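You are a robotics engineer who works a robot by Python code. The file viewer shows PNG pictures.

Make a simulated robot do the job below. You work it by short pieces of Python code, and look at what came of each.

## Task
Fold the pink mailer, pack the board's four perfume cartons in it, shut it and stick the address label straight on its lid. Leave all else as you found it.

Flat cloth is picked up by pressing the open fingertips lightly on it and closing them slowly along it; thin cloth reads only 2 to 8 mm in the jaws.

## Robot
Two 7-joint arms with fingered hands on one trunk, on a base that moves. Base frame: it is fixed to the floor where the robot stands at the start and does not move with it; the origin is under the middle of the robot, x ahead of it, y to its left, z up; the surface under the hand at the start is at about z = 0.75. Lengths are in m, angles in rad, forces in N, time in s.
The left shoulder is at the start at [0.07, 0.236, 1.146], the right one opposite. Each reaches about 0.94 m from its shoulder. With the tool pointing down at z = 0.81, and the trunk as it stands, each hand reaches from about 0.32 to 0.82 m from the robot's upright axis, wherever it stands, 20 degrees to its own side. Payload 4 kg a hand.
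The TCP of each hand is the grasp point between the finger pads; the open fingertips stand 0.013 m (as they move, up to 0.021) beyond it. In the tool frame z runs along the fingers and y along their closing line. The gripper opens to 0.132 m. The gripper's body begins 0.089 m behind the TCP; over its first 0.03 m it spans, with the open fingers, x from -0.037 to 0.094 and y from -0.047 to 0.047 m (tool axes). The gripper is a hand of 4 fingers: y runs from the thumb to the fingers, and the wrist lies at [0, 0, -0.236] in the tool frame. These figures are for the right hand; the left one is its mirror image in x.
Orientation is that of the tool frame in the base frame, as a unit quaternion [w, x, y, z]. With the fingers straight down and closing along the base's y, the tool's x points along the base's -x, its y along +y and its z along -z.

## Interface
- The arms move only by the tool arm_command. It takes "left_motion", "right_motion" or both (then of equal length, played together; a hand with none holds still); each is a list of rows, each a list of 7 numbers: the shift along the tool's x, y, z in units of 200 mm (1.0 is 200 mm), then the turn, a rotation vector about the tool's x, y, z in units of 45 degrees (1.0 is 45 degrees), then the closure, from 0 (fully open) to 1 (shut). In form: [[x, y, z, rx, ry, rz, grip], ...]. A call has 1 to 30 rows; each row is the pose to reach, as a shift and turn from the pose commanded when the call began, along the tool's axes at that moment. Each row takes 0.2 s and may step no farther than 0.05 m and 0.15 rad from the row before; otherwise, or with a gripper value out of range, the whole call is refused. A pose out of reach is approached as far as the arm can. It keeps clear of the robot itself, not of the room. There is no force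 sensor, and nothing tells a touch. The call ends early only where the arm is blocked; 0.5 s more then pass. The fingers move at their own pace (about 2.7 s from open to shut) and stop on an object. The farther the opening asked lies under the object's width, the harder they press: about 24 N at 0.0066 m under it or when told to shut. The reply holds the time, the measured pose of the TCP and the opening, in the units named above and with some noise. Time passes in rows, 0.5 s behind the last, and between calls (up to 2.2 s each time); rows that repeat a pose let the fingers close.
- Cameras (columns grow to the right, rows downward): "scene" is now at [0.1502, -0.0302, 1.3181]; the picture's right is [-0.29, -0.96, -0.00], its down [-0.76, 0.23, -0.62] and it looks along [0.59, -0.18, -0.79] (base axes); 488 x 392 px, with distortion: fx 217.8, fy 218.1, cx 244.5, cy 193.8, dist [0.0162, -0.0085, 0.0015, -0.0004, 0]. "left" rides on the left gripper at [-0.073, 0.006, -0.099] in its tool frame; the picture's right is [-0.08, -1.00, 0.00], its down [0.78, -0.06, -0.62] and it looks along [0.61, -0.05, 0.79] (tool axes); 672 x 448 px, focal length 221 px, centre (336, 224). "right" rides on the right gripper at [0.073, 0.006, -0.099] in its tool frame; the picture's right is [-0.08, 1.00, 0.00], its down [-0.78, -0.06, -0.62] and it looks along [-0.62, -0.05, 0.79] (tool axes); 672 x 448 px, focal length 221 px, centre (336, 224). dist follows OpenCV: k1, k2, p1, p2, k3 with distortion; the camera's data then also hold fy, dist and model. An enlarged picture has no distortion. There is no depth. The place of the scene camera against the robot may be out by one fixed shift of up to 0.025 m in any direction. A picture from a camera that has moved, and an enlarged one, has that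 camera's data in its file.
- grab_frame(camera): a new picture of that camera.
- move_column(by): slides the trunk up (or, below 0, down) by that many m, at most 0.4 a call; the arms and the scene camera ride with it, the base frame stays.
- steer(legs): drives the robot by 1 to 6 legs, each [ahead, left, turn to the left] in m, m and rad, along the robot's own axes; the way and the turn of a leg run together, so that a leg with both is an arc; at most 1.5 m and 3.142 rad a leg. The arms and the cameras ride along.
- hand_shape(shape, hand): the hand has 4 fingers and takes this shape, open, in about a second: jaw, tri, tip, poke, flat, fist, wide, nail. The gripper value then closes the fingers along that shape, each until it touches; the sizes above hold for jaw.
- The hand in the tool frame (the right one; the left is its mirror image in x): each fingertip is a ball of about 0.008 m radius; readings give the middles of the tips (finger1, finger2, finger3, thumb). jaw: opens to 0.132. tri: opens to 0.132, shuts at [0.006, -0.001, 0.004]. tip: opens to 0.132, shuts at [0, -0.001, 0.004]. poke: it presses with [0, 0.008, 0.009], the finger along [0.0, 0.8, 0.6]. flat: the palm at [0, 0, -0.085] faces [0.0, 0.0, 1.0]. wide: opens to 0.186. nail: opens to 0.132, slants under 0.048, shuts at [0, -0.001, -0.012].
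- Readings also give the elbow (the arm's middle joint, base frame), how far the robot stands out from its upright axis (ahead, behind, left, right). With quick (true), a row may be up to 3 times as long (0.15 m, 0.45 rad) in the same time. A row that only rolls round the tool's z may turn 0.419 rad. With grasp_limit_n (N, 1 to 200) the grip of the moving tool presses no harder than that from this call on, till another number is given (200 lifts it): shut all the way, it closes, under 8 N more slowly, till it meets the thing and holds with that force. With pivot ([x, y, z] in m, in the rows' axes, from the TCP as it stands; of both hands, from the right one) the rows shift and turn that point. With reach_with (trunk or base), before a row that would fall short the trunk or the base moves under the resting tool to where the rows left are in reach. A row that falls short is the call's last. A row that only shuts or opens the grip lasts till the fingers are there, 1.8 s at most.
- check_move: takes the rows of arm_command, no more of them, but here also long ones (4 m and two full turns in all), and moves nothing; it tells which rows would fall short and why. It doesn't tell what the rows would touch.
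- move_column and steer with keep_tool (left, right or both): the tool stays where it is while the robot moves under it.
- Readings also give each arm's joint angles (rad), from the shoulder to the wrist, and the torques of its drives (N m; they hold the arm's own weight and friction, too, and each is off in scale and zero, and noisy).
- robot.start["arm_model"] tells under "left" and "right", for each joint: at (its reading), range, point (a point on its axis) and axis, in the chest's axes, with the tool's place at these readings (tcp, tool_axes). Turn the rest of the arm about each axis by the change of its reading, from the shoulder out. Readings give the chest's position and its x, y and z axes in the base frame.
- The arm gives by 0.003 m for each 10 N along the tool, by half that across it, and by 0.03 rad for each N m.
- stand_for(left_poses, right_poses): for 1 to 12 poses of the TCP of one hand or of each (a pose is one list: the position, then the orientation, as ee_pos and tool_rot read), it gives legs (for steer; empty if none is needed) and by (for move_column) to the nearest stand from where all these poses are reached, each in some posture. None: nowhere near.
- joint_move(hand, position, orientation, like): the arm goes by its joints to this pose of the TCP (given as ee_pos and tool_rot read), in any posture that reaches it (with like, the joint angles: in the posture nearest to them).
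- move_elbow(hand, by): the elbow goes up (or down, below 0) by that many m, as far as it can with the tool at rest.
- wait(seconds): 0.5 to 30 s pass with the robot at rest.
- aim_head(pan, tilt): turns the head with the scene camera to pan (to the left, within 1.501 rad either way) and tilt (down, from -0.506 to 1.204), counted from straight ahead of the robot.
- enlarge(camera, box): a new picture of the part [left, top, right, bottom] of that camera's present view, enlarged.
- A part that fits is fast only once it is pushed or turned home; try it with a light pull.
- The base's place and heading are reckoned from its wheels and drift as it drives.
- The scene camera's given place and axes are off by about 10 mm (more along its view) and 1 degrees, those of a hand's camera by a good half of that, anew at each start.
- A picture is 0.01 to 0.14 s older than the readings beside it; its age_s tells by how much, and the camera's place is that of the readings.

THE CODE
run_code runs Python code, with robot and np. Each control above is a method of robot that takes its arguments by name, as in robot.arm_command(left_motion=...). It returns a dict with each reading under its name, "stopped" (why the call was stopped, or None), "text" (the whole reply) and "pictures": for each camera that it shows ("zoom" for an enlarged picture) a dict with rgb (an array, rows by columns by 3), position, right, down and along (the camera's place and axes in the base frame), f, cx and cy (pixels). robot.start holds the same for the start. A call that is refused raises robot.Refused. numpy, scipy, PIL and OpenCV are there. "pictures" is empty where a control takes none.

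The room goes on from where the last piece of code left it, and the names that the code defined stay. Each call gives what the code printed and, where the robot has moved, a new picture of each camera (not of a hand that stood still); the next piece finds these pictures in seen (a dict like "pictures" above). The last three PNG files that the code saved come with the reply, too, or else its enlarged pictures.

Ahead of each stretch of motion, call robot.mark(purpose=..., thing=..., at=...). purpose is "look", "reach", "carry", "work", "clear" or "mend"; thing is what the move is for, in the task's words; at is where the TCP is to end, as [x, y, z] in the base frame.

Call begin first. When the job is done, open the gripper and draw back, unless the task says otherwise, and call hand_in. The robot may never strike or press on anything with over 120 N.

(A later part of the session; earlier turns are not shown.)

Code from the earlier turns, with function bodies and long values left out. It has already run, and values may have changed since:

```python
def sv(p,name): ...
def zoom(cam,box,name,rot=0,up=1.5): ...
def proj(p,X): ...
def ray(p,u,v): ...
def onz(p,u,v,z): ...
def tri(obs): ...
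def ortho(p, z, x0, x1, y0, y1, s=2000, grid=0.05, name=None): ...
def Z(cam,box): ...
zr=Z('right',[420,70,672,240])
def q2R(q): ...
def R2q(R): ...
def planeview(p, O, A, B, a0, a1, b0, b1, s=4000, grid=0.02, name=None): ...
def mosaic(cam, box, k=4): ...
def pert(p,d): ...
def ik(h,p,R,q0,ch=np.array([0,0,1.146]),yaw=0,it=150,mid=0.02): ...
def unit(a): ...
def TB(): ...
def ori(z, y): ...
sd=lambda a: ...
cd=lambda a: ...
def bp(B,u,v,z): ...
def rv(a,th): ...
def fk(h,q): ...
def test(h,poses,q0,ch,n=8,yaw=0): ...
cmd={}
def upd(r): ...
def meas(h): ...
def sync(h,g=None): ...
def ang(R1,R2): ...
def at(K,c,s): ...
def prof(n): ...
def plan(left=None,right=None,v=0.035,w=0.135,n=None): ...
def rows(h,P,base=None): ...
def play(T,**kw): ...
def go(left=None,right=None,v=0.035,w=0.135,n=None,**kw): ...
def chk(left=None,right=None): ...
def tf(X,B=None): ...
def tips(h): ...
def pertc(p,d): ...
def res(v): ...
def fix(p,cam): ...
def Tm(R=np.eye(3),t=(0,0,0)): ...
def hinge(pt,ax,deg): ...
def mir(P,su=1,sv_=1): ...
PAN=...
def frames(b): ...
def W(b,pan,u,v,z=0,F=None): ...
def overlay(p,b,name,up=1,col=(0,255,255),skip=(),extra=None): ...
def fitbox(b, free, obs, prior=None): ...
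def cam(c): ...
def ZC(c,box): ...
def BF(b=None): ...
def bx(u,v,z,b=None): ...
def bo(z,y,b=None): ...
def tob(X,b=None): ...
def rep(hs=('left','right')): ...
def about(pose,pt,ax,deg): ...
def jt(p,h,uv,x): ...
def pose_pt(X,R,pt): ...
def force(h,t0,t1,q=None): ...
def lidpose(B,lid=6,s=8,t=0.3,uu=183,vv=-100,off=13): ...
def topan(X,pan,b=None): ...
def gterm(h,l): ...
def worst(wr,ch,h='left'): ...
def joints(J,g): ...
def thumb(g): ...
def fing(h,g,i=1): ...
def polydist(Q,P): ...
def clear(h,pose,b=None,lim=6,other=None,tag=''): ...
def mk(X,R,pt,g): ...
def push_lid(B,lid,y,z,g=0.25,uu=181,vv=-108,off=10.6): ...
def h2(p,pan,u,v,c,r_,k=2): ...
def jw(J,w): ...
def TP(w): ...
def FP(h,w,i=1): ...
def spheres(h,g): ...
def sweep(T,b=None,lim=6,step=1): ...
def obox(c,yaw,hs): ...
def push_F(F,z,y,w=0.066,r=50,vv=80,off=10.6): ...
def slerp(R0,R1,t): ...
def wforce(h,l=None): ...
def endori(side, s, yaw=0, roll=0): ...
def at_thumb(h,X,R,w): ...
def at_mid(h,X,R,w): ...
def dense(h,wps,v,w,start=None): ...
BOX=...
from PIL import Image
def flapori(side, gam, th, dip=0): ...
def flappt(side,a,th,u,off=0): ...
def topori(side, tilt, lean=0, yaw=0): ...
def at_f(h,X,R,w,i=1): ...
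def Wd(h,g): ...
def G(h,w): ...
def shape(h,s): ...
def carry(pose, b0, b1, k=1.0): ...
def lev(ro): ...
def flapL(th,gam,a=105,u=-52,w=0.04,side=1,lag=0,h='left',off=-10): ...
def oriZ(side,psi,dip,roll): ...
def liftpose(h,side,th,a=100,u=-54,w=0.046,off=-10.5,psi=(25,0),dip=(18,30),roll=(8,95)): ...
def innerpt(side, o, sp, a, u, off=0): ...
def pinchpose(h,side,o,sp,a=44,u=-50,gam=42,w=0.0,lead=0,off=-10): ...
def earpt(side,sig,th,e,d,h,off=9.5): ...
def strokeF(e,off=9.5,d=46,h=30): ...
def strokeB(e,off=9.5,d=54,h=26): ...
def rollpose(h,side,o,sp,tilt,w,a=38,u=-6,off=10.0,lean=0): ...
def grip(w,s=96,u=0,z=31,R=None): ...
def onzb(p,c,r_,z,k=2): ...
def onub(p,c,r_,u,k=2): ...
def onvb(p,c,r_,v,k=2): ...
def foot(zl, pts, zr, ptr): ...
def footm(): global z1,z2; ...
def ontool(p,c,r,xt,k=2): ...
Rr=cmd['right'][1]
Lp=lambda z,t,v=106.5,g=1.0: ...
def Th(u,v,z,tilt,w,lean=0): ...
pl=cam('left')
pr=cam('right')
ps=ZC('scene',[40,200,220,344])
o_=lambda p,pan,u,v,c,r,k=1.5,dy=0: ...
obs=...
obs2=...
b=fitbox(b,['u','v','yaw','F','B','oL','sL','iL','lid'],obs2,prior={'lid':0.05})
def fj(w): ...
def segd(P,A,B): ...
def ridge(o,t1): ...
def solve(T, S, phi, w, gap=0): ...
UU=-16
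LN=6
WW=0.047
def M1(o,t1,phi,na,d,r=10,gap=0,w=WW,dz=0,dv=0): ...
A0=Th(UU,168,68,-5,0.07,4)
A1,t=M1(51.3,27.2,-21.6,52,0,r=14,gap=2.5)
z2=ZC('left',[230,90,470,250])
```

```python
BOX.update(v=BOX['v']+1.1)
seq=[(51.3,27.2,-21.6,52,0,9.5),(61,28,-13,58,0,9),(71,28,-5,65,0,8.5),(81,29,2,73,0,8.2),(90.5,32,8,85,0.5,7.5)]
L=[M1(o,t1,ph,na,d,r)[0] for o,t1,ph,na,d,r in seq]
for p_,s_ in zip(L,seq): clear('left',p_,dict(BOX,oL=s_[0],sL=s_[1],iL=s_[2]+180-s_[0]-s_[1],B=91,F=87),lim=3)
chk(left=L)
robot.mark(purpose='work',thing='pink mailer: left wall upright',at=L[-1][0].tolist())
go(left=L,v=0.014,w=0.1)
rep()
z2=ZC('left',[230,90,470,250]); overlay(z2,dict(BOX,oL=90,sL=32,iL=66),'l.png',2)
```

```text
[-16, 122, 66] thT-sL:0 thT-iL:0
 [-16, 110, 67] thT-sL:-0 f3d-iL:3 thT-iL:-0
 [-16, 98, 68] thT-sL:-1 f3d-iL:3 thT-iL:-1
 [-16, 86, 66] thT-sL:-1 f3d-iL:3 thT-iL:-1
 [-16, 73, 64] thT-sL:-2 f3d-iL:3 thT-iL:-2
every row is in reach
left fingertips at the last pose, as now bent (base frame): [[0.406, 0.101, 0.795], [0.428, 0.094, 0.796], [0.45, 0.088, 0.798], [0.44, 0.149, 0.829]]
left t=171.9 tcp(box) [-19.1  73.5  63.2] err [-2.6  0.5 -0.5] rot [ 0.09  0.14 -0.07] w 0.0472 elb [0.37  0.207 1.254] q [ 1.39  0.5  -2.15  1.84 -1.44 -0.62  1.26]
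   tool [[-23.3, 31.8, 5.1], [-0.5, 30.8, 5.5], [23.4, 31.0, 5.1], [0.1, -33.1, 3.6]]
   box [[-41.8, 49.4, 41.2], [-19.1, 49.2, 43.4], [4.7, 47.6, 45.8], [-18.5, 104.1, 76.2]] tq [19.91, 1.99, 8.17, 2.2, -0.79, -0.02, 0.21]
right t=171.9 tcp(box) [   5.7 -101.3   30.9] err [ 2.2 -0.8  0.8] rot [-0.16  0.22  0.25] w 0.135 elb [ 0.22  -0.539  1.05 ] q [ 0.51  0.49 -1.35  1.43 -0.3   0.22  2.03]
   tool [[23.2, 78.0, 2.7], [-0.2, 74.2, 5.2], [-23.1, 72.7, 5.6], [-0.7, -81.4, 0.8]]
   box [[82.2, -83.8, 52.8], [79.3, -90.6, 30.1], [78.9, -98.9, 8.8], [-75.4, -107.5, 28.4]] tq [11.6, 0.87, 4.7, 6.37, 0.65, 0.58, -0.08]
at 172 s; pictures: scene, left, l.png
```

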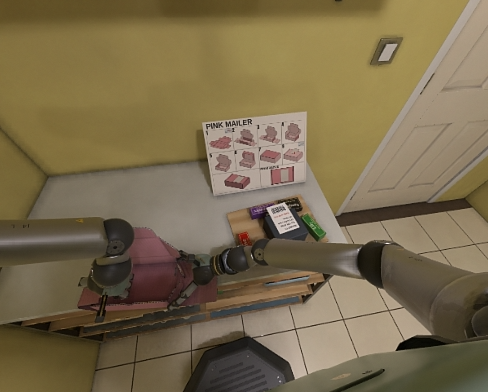

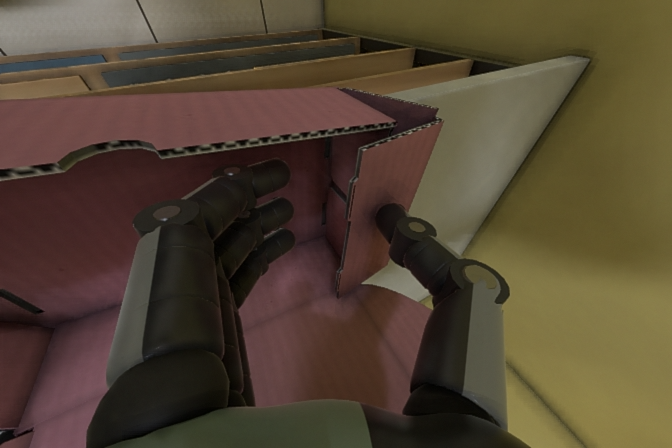

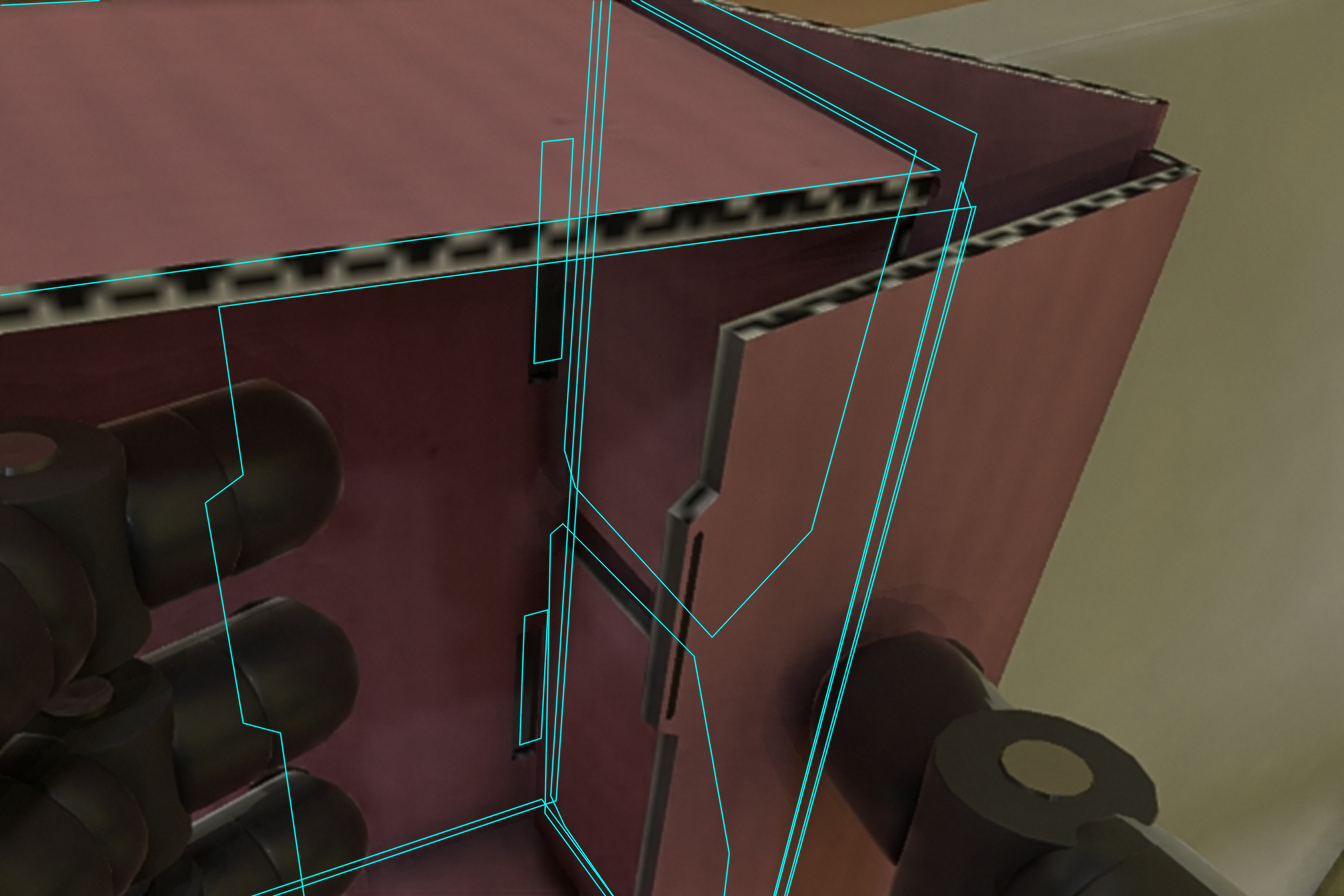

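```python
pr=cam('right')
ob=[o_(z2,*x,2) for x in [('F',-132,105.3,938,187),('oL',-70.5,172.2,1160,103),('iL',-66.3,178,1190,171),('iL',-63.3,239.2,735,332),('iL',-50,239.2,710,486),('iL',-48,242.3,678,518),('iL',-25,242.3,652,722),('base',-22,99.7,529,382),('base',-22,104,556,379),('base',51,99.7,513,758),('base',51,104,532,755)]]
b=fitbox(BOX,['u','v','yaw','F','oL','sL','iL'],ob,prior={'sL':0.3,'yaw':0.5})
overlay(pr,b,'r.png',2)
```

```text
{'u': -164.7, 'v': -56.4, 'yaw': -6.3, 'F': 89.4, 'oL': 59.9, 'sL': 25.7, 'iL': 84.0} res [1.1 3.7 2.2 0.5 0.4 1.1 1.2 0.5 1.2 0.3 2.3]
at 172 s; pictures: r.png
```

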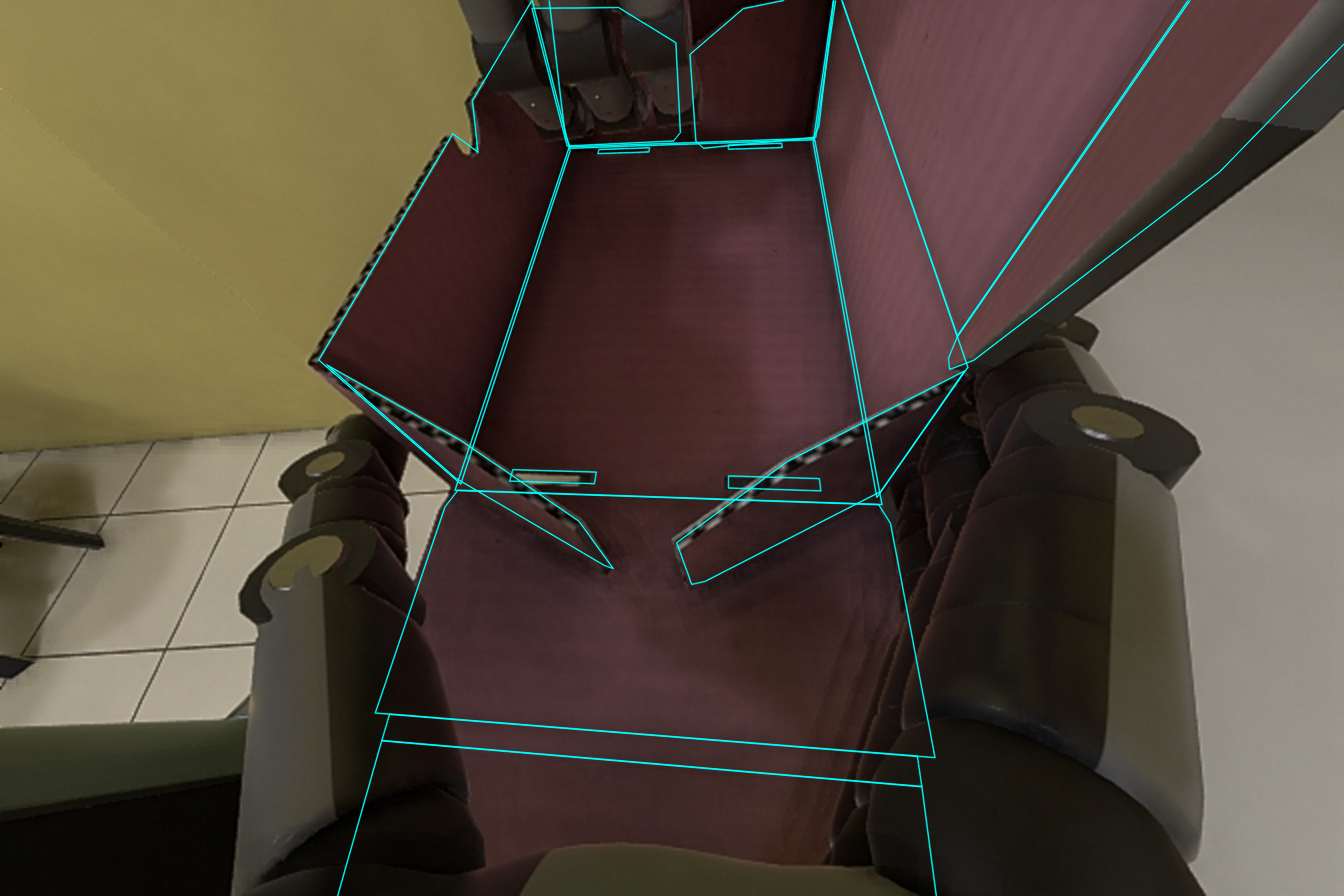

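```python
BOX.update(u=b['u'],v=b['v'],yaw=b['yaw'],F=89.4,B=91.5)
REST=dict(BOX,oL=51.3,sL=27.2,iL=79.9)
L0=[Th(UU,112,88,-28,WW,LN),Th(UU,141,78,-19,WW,LN),M1(51.3,27.2,-21.6,45,0,r=14,gap=4)[0],M1(51.3,27.2,-21.6,22,0,r=10,gap=4)[0]]
for p_ in L0: clear('left',p_,REST,lim=5)
seq=[(51.3,27.2,-21.6,22,0,8.3),(61,28,-12,27,0,8.2),(71,29,-2,32,0,8),(81,30,6,38,0,8),(90,31,10,44,0,7.7)]
L=[]
for s_ in seq:
    p_,t=M1(*s_,gap=1.5); L.append(p_); clear('left',p_,dict(BOX,oL=s_[0],sL=s_[1],iL=s_[2]+180-s_[0]-s_[1]),lim=3,tag='%.0f'%t)
chk(left=L0+L)
```

```text
[-16, 81, 76] 
 [-16, 108, 71] 
 [-16, 126, 62] f1T-eFL:-0 f2T-eFL:0 f3T-eBL:3 thT-sL:5 thT-iL:5
 [-16, 125, 58] f1T-eFL:2 f2T-eFL:2 f3T-eBL:3 thT-oL:5 thT-sL:1 thT-iL:1
-4 [-16, 123, 60] thT-sL:-1 thT-iL:-1
-14 [-16, 113, 62] thT-oL:3 thT-sL:-1 thT-iL:-1
-23 [-16, 102, 61] thT-oL:2 thT-sL:-1 thT-iL:-1
-31 [-16, 92, 60] thT-oL:2 thT-sL:-1 thT-iL:-1
-35 [-16, 81, 59] thT-oL:2 thT-sL:-2 thT-iL:-2
every row is in reach
left fingertips at the last pose, as now bent (base frame): [[0.41, 0.109, 0.787], [0.432, 0.103, 0.789], [0.454, 0.097, 0.791], [0.444, 0.154, 0.827]]
at 172 s; pictures: scene
```

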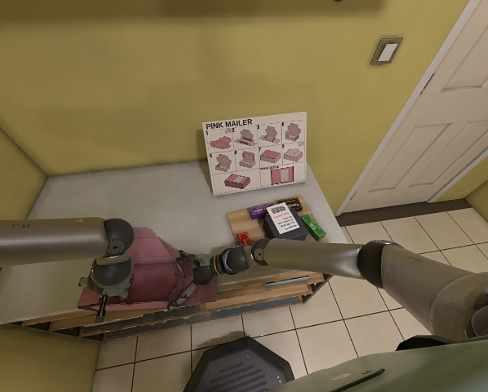

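```python
L0[2]=M1(51.3,27.2,-21.6,48,0,r=12.5,gap=3)[0]
robot.mark(purpose='mend',thing='pink mailer: left wall upright',at=L[-1][0].tolist())
go(left=[(*p_,0.025) for p_ in L0[:3]]+[(*L0[3],0.008)]+[(*p_,0.014) for p_ in L],w=0.12)
rep()
z2=ZC('left',[230,90,470,250]); overlay(z2,dict(BOX,oL=90,sL=31,iL=69),'l.png',2)
```

```text
left t=174.6 tcp(box) [-17.6  81.6  59.1] err [-1.1  0.9  0.5] rot [-0.2   0.2  -0.19] w 0.0484 elb [0.382 0.169 1.257] q [ 1.42  0.37 -2.28  1.78 -1.44 -0.59  1.35]
   tool [[-23.3, 31.8, 5.1], [-0.5, 30.8, 5.5], [23.4, 31.0, 5.1], [-0.8, -34.9, 4.0]]
   box [[-40.4, 59.9, 34.9], [-17.7, 59.5, 37.0], [6.0, 57.6, 39.2], [-17.8, 112.6, 75.7]] tq [19.37, 0.09, 7.79, 2.19, -0.02, 0.2, 0.22]
right t=174.6 tcp(box) [   3.7 -102.5   31. ] err [ 0.5 -2.7  0.9] rot [-0.23  0.42  0.38] w 0.1325 elb [ 0.222 -0.539  1.05 ] q [ 0.51  0.49 -1.35  1.42 -0.3   0.22  2.03]
   tool [[23.8, 75.3, 3.9], [-0.2, 74.2, 5.2], [-22.8, 73.9, 5.4], [-0.7, -81.4, 0.8]]
   box [[77.2, -82.9, 52.7], [77.2, -90.8, 30.0], [78.0, -99.2, 9.0], [-77.4, -109.7, 28.8]] tq [13.55, -0.29, 5.56, 7.13, 1.04, 0.96, -0.06]
at 175 s; pictures: scene, left, l.png
```

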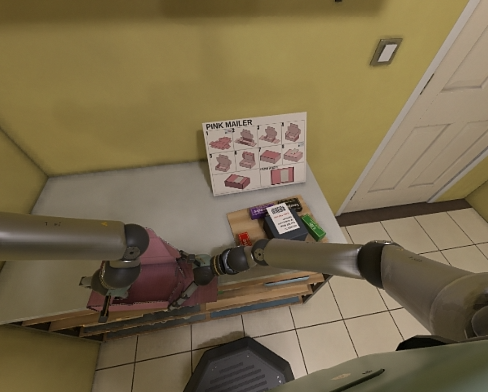

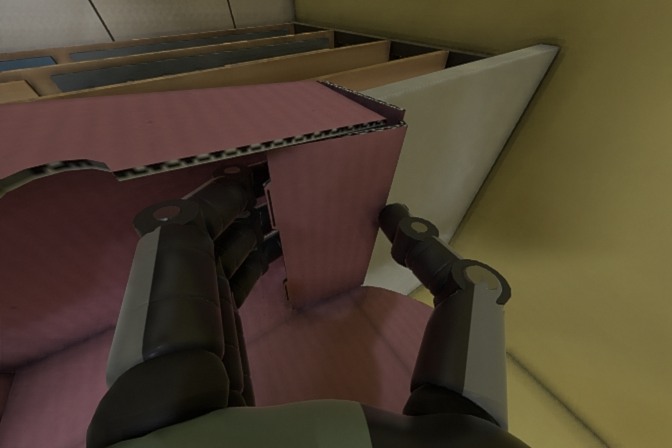

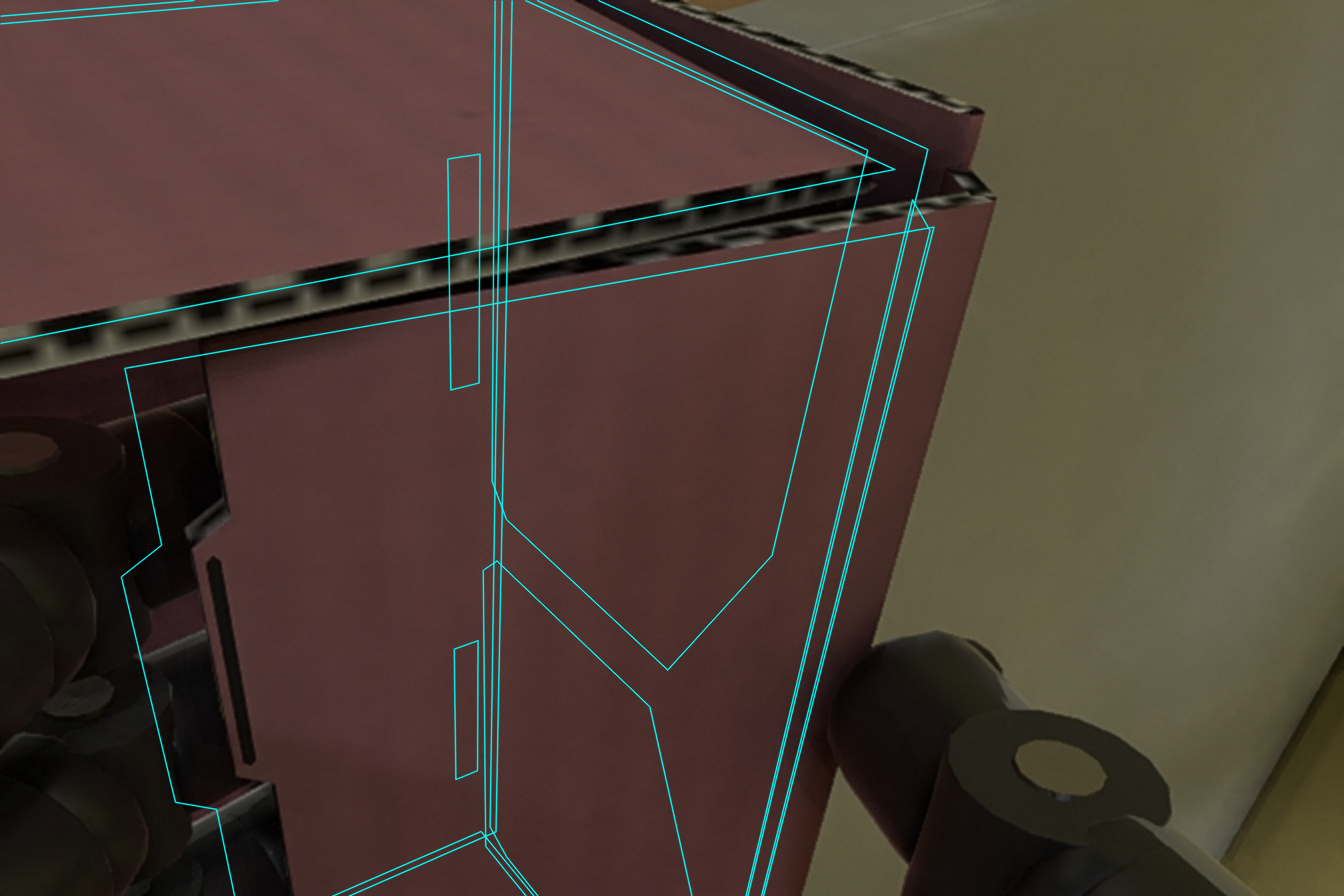

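```python
pr=cam('right'); pl=cam('left')
za=ZC('left',[270,255,390,335]); Image.fromarray(np.clip(za['rgb']*2,0,255).astype(np.uint8)).resize((1344,896),Image.LANCZOS).save('a.png')
zb=ZC('left',[305,70,425,150]); Image.fromarray(np.clip(zb['rgb']*2,0,255).astype(np.uint8)).resize((1344,896),Image.LANCZOS).save('b.png')
overlay(pr,BOX,'r.png',2)
```

```text
at 175 s; pictures: a.png, b.png, r.png
```

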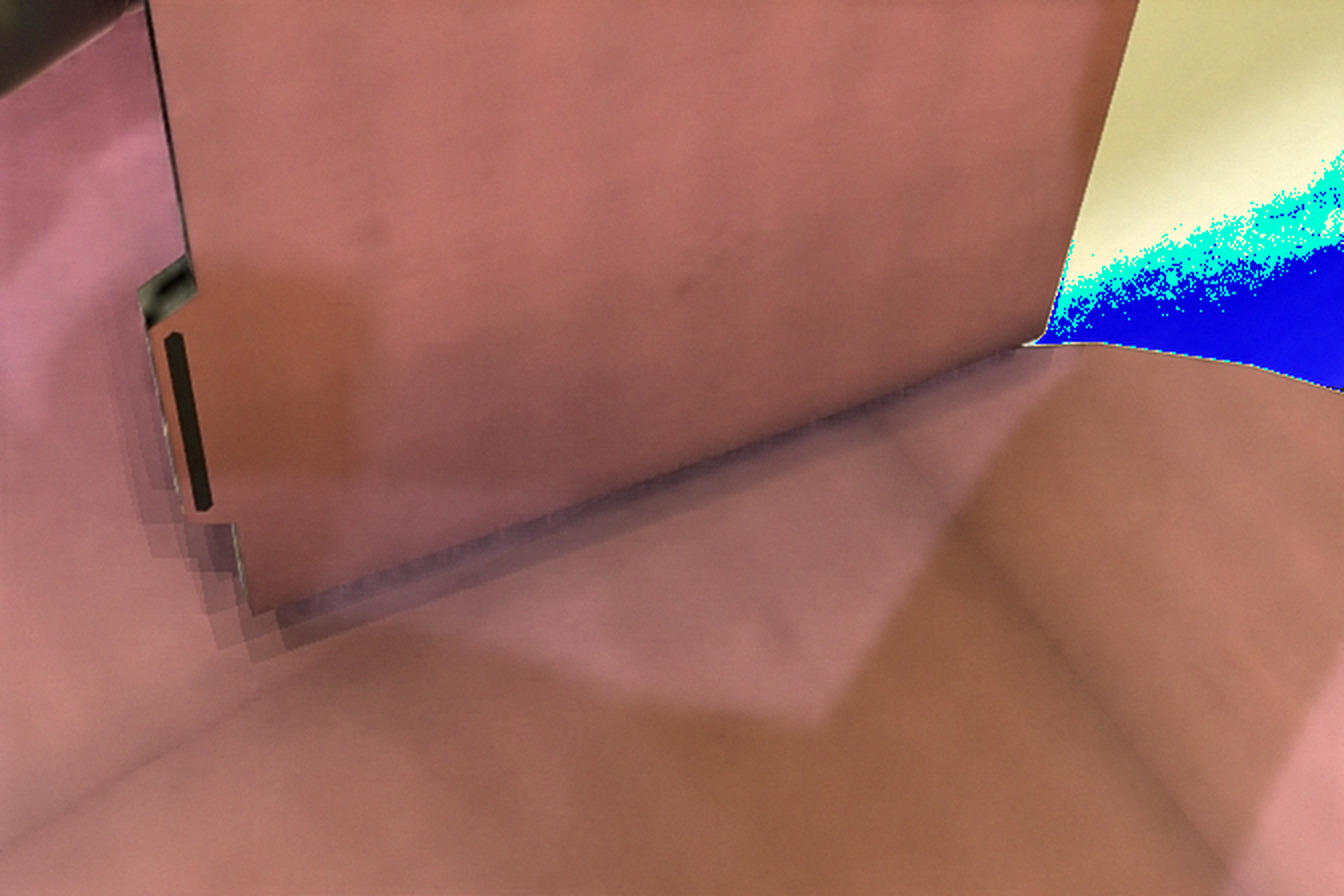

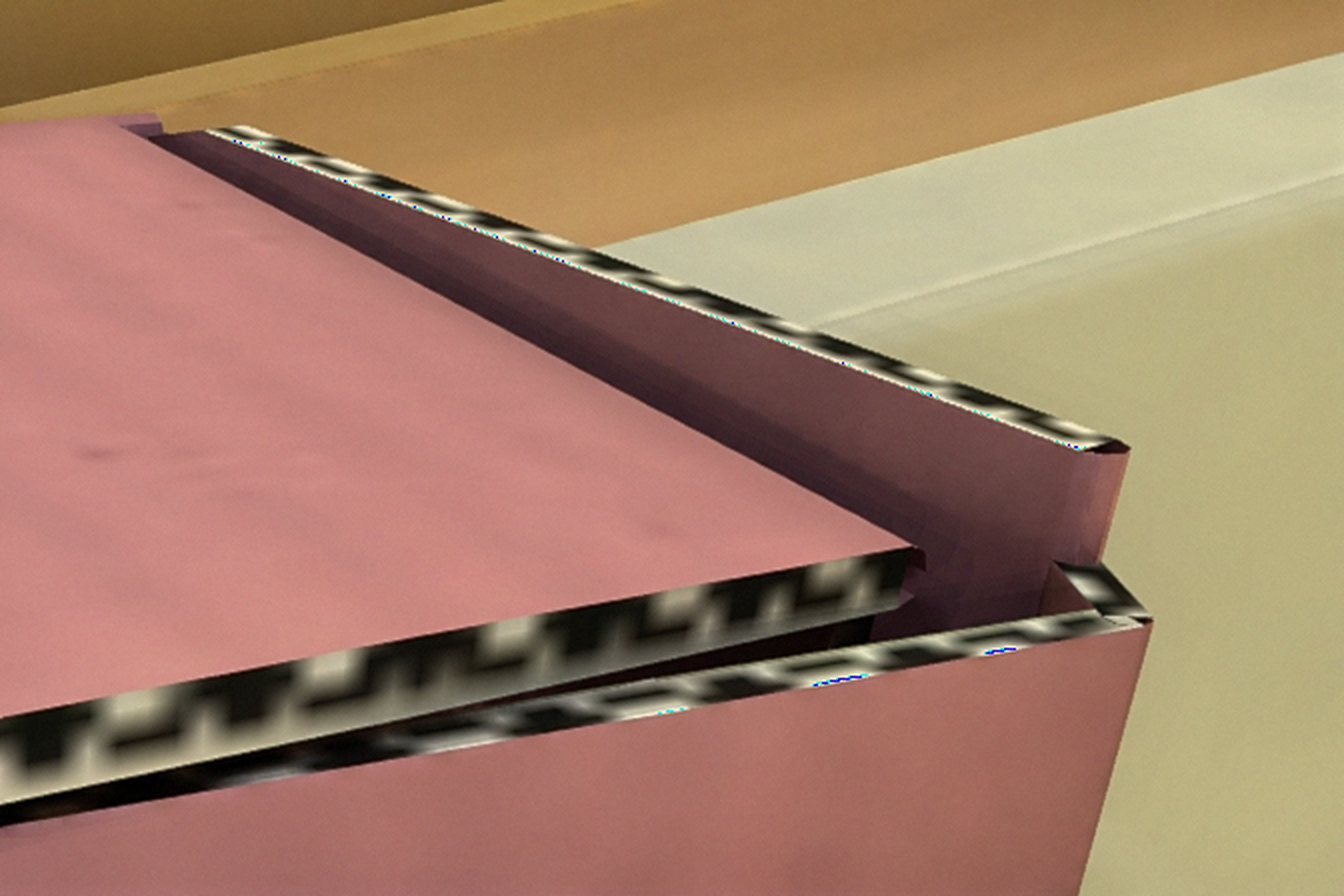

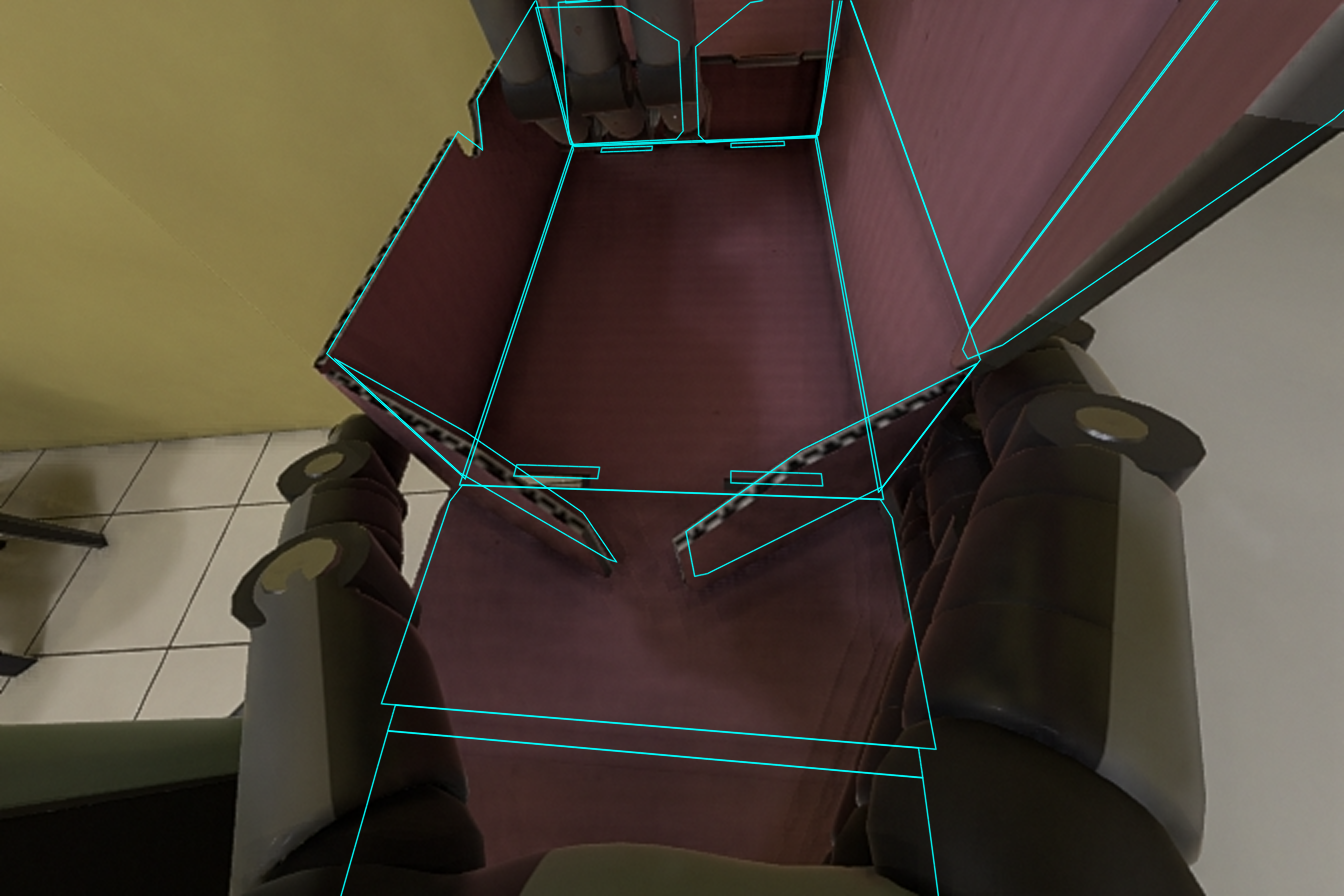

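```python
ob=[o_(zb,*x,2) for x in [('F',-132,105.3,908,580),('oL',-70.5,172.2,1110,445),('iL',-66.3,178,1132,616),('oL',-70.5,114,228,131)]]+[o_(za,*x,2) for x in [('iL',66.3,178,1040,336),('iL',63.3,239.2,252,610),('iL',50,239.2,236,520),('iL',25,242.3,143,308)]]+[o_(z2,*x,2) for x in [('iL',-48,242.3,190,538),('iL',-25,242.3,237,772)]]+[o_(pr,*x,2) for x in [('F',-132,-105.3,318,364),('base',-22,-102,593,482),('base',22,-102,724,484),('B',131.5,-97.5,957,338)]]
b=fitbox(dict(BOX,oL=84,sL=30,iL=75),['u','v','yaw','F','B','oL','sL','iL'],ob)
print(np.round(tob(tips('left')[3],b),1), np.round(ridge(b['oL'],b['sL']),1), [np.round(tob(t,b),1) for t in tips('right')])
overlay(za,b,'a.png',2)
```

```text
{'u': -166.4, 'v': -58.1, 'yaw': -6.2, 'F': 91.3, 'B': 92.8, 'oL': 83.8, 'sL': 31.2, 'iL': 74.5} res [ 0.8  6.9  2.4 12.3  7.5  2.3  3.   7.1  2.5  1.6  4.   2.   1.5  0.8]
[-16.1 114.5  75.7] [112.5  69.1] [array([ 78.5, -81.2,  52.7]), array([ 78.5, -89.1,  30. ]), array([ 79.3, -97.4,   9. ]), array([ -76. , -107.7,   28.8])]
at 175 s; pictures: a.png
```

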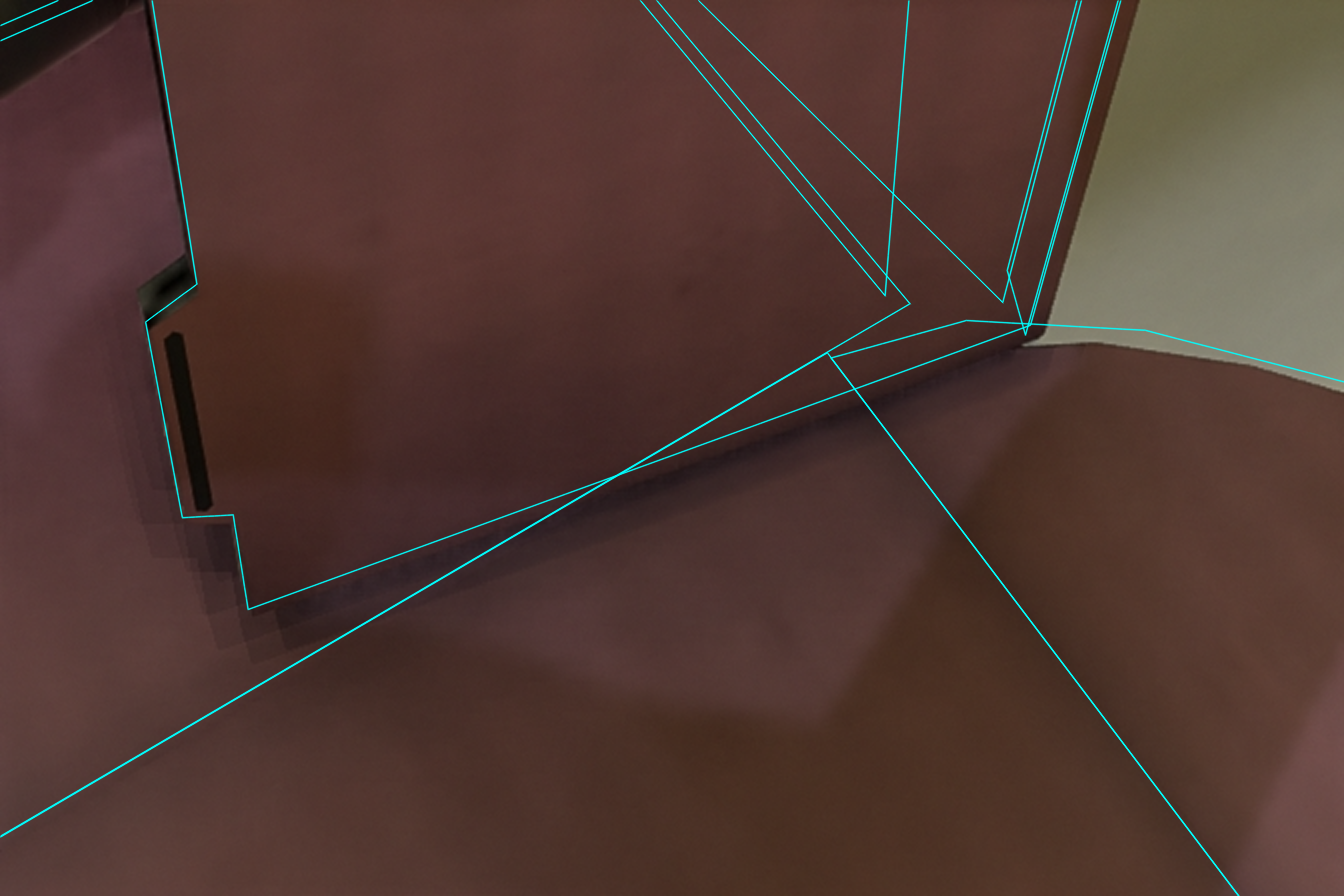

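```python
BOX.update(u=b['u'],v=b['v'],yaw=b['yaw'],F=91,B=90)
print(np.round(tob(cmd['left'][0]+cmd['left'][1]@TP(WW)),1))
L=[Th(UU,105,73.2,-32,WW,LN),Th(UU,99,72,-29,WW,LN),Th(UU,97,66,-28,WW,LN)]
robot.mark(purpose='work',thing='pink mailer: crease the left spine',at=L[-1][0].tolist())
go(left=L,v=0.007)
rep()
def look1():
    global zb,z2
    zb=ZC('left',[305,70,425,150]); Image.fromarray(np.clip(zb['rgb']*1.5,0,255).astype(np.uint8)).resize((1344,896),Image.LANCZOS).save('b.png')
    z2=ZC('left',[230,90,470,250]); Image.fromarray(np.clip(z2['rgb']*1.5,0,255).astype(np.uint8)).resize((1344,896),Image.LANCZOS).save('l.png')
look1()
```

```text
[-14.3 112.5  74.5]
left t=176.1 tcp(box) [-16.3  66.5  57.1] err [0.2 1.  3.3] rot [ 1.03  0.17 -0.15] w 0.0506 elb [0.385 0.18  1.276] q [ 1.47  0.4  -2.31  1.84 -1.31 -0.55  1.3 ]
   tool [[-22.8, 28.9, 5.6], [0.2, 29.6, 5.2], [22.4, 29.6, 5.0], [0.5, -40.0, 3.6]]
   box [[-38.6, 45.2, 36.2], [-15.7, 43.1, 38.2], [6.3, 41.9, 40.3], [-15.3, 103.2, 73.4]] tq [13.91, -0.23, 7.3, 3.38, 2.03, 0.98, 0.3]
right t=176.1 tcp(box) [   4.9 -101.1   31.2] err [ 0.3 -3.1  1.1] rot [-0.01  0.43  0.38] w 0.132 elb [ 0.226 -0.54   1.048] q [ 0.52  0.48 -1.35  1.42 -0.3   0.23  2.03]
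   tool [[22.7, 74.7, 4.0], [-0.2, 74.2, 5.2], [-23.4, 72.6, 5.6], [-0.7, -81.4, 0.8]]
   box [[77.9, -82.1, 51.9], [78.4, -89.5, 30.2], [77.9, -97.9, 8.5], [-76.1, -108.1, 29.0]] tq [13.21, -0.87, 5.49, 7.19, 1.22, 0.82, -0.11]
at 176 s; pictures: scene, left, b.png, l.png
```

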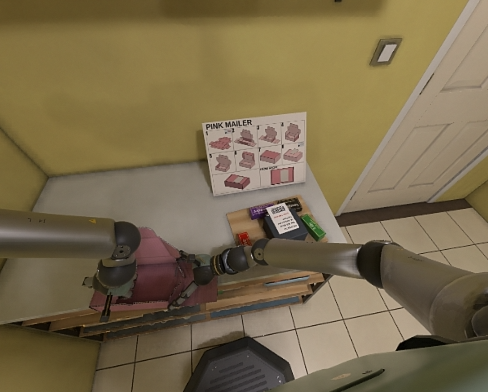

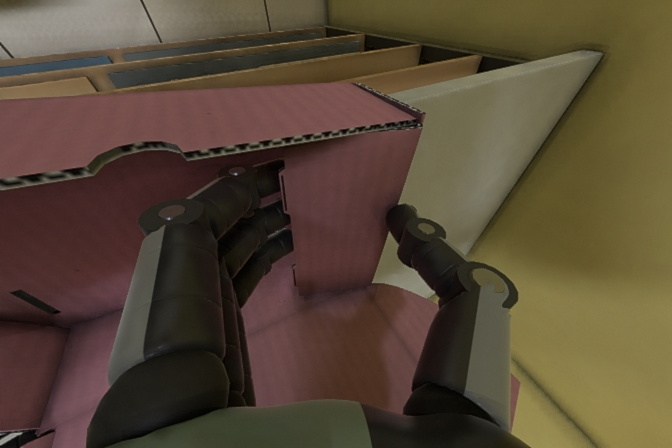

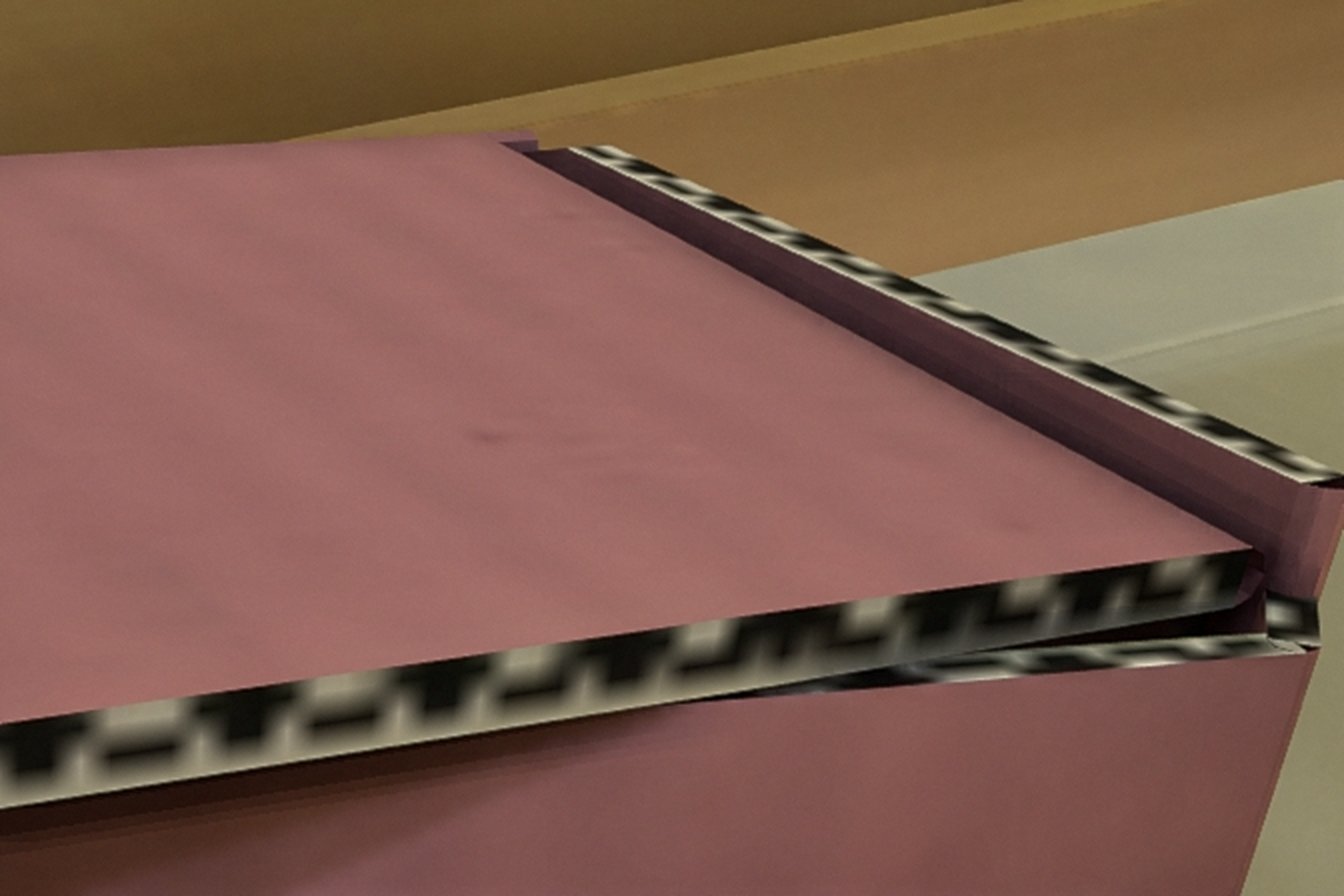

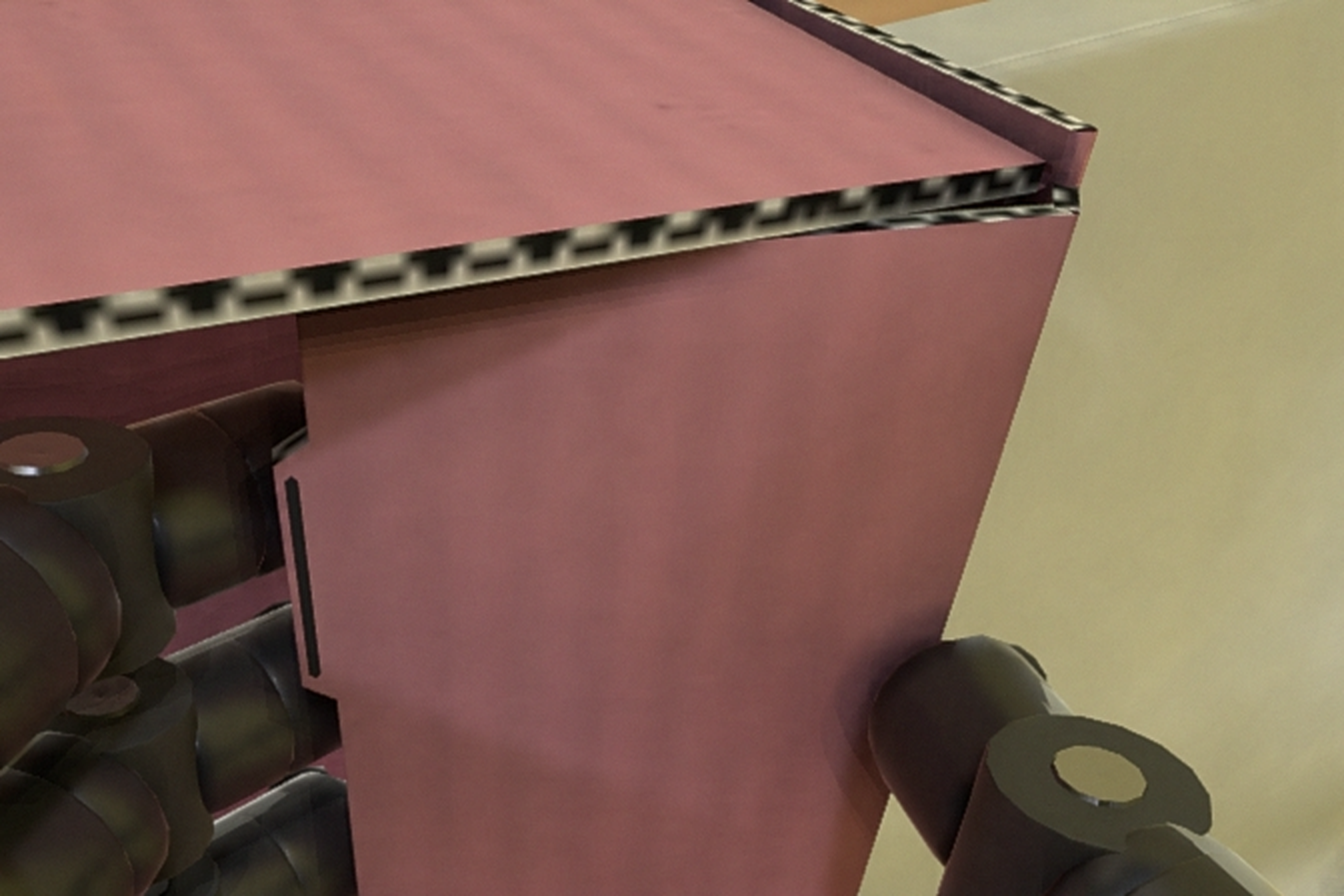

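```python
def lookfit():
    global zb,z2,zr
    zb=ZC('left',[385,100,445,140]); Image.fromarray(np.clip(zb['rgb']*1.5,0,255).astype(np.uint8)).resize((1344,896),Image.LANCZOS).save('b.png')
    z2=ZC('left',[200,70,560,310]); Image.fromarray(np.clip(z2['rgb']*1.5,0,255).astype(np.uint8)).resize((1344,896),Image.LANCZOS).save('l.png')
    zr=ZC('right',[270,0,420,100]); Image.fromarray(np.clip(zr['rgb']*1.8,0,255).astype(np.uint8)).resize((1344,896),Image.LANCZOS).save('r.png')
lookfit()
```

```text
at 176 s; pictures: b.png, l.png, r.png
```

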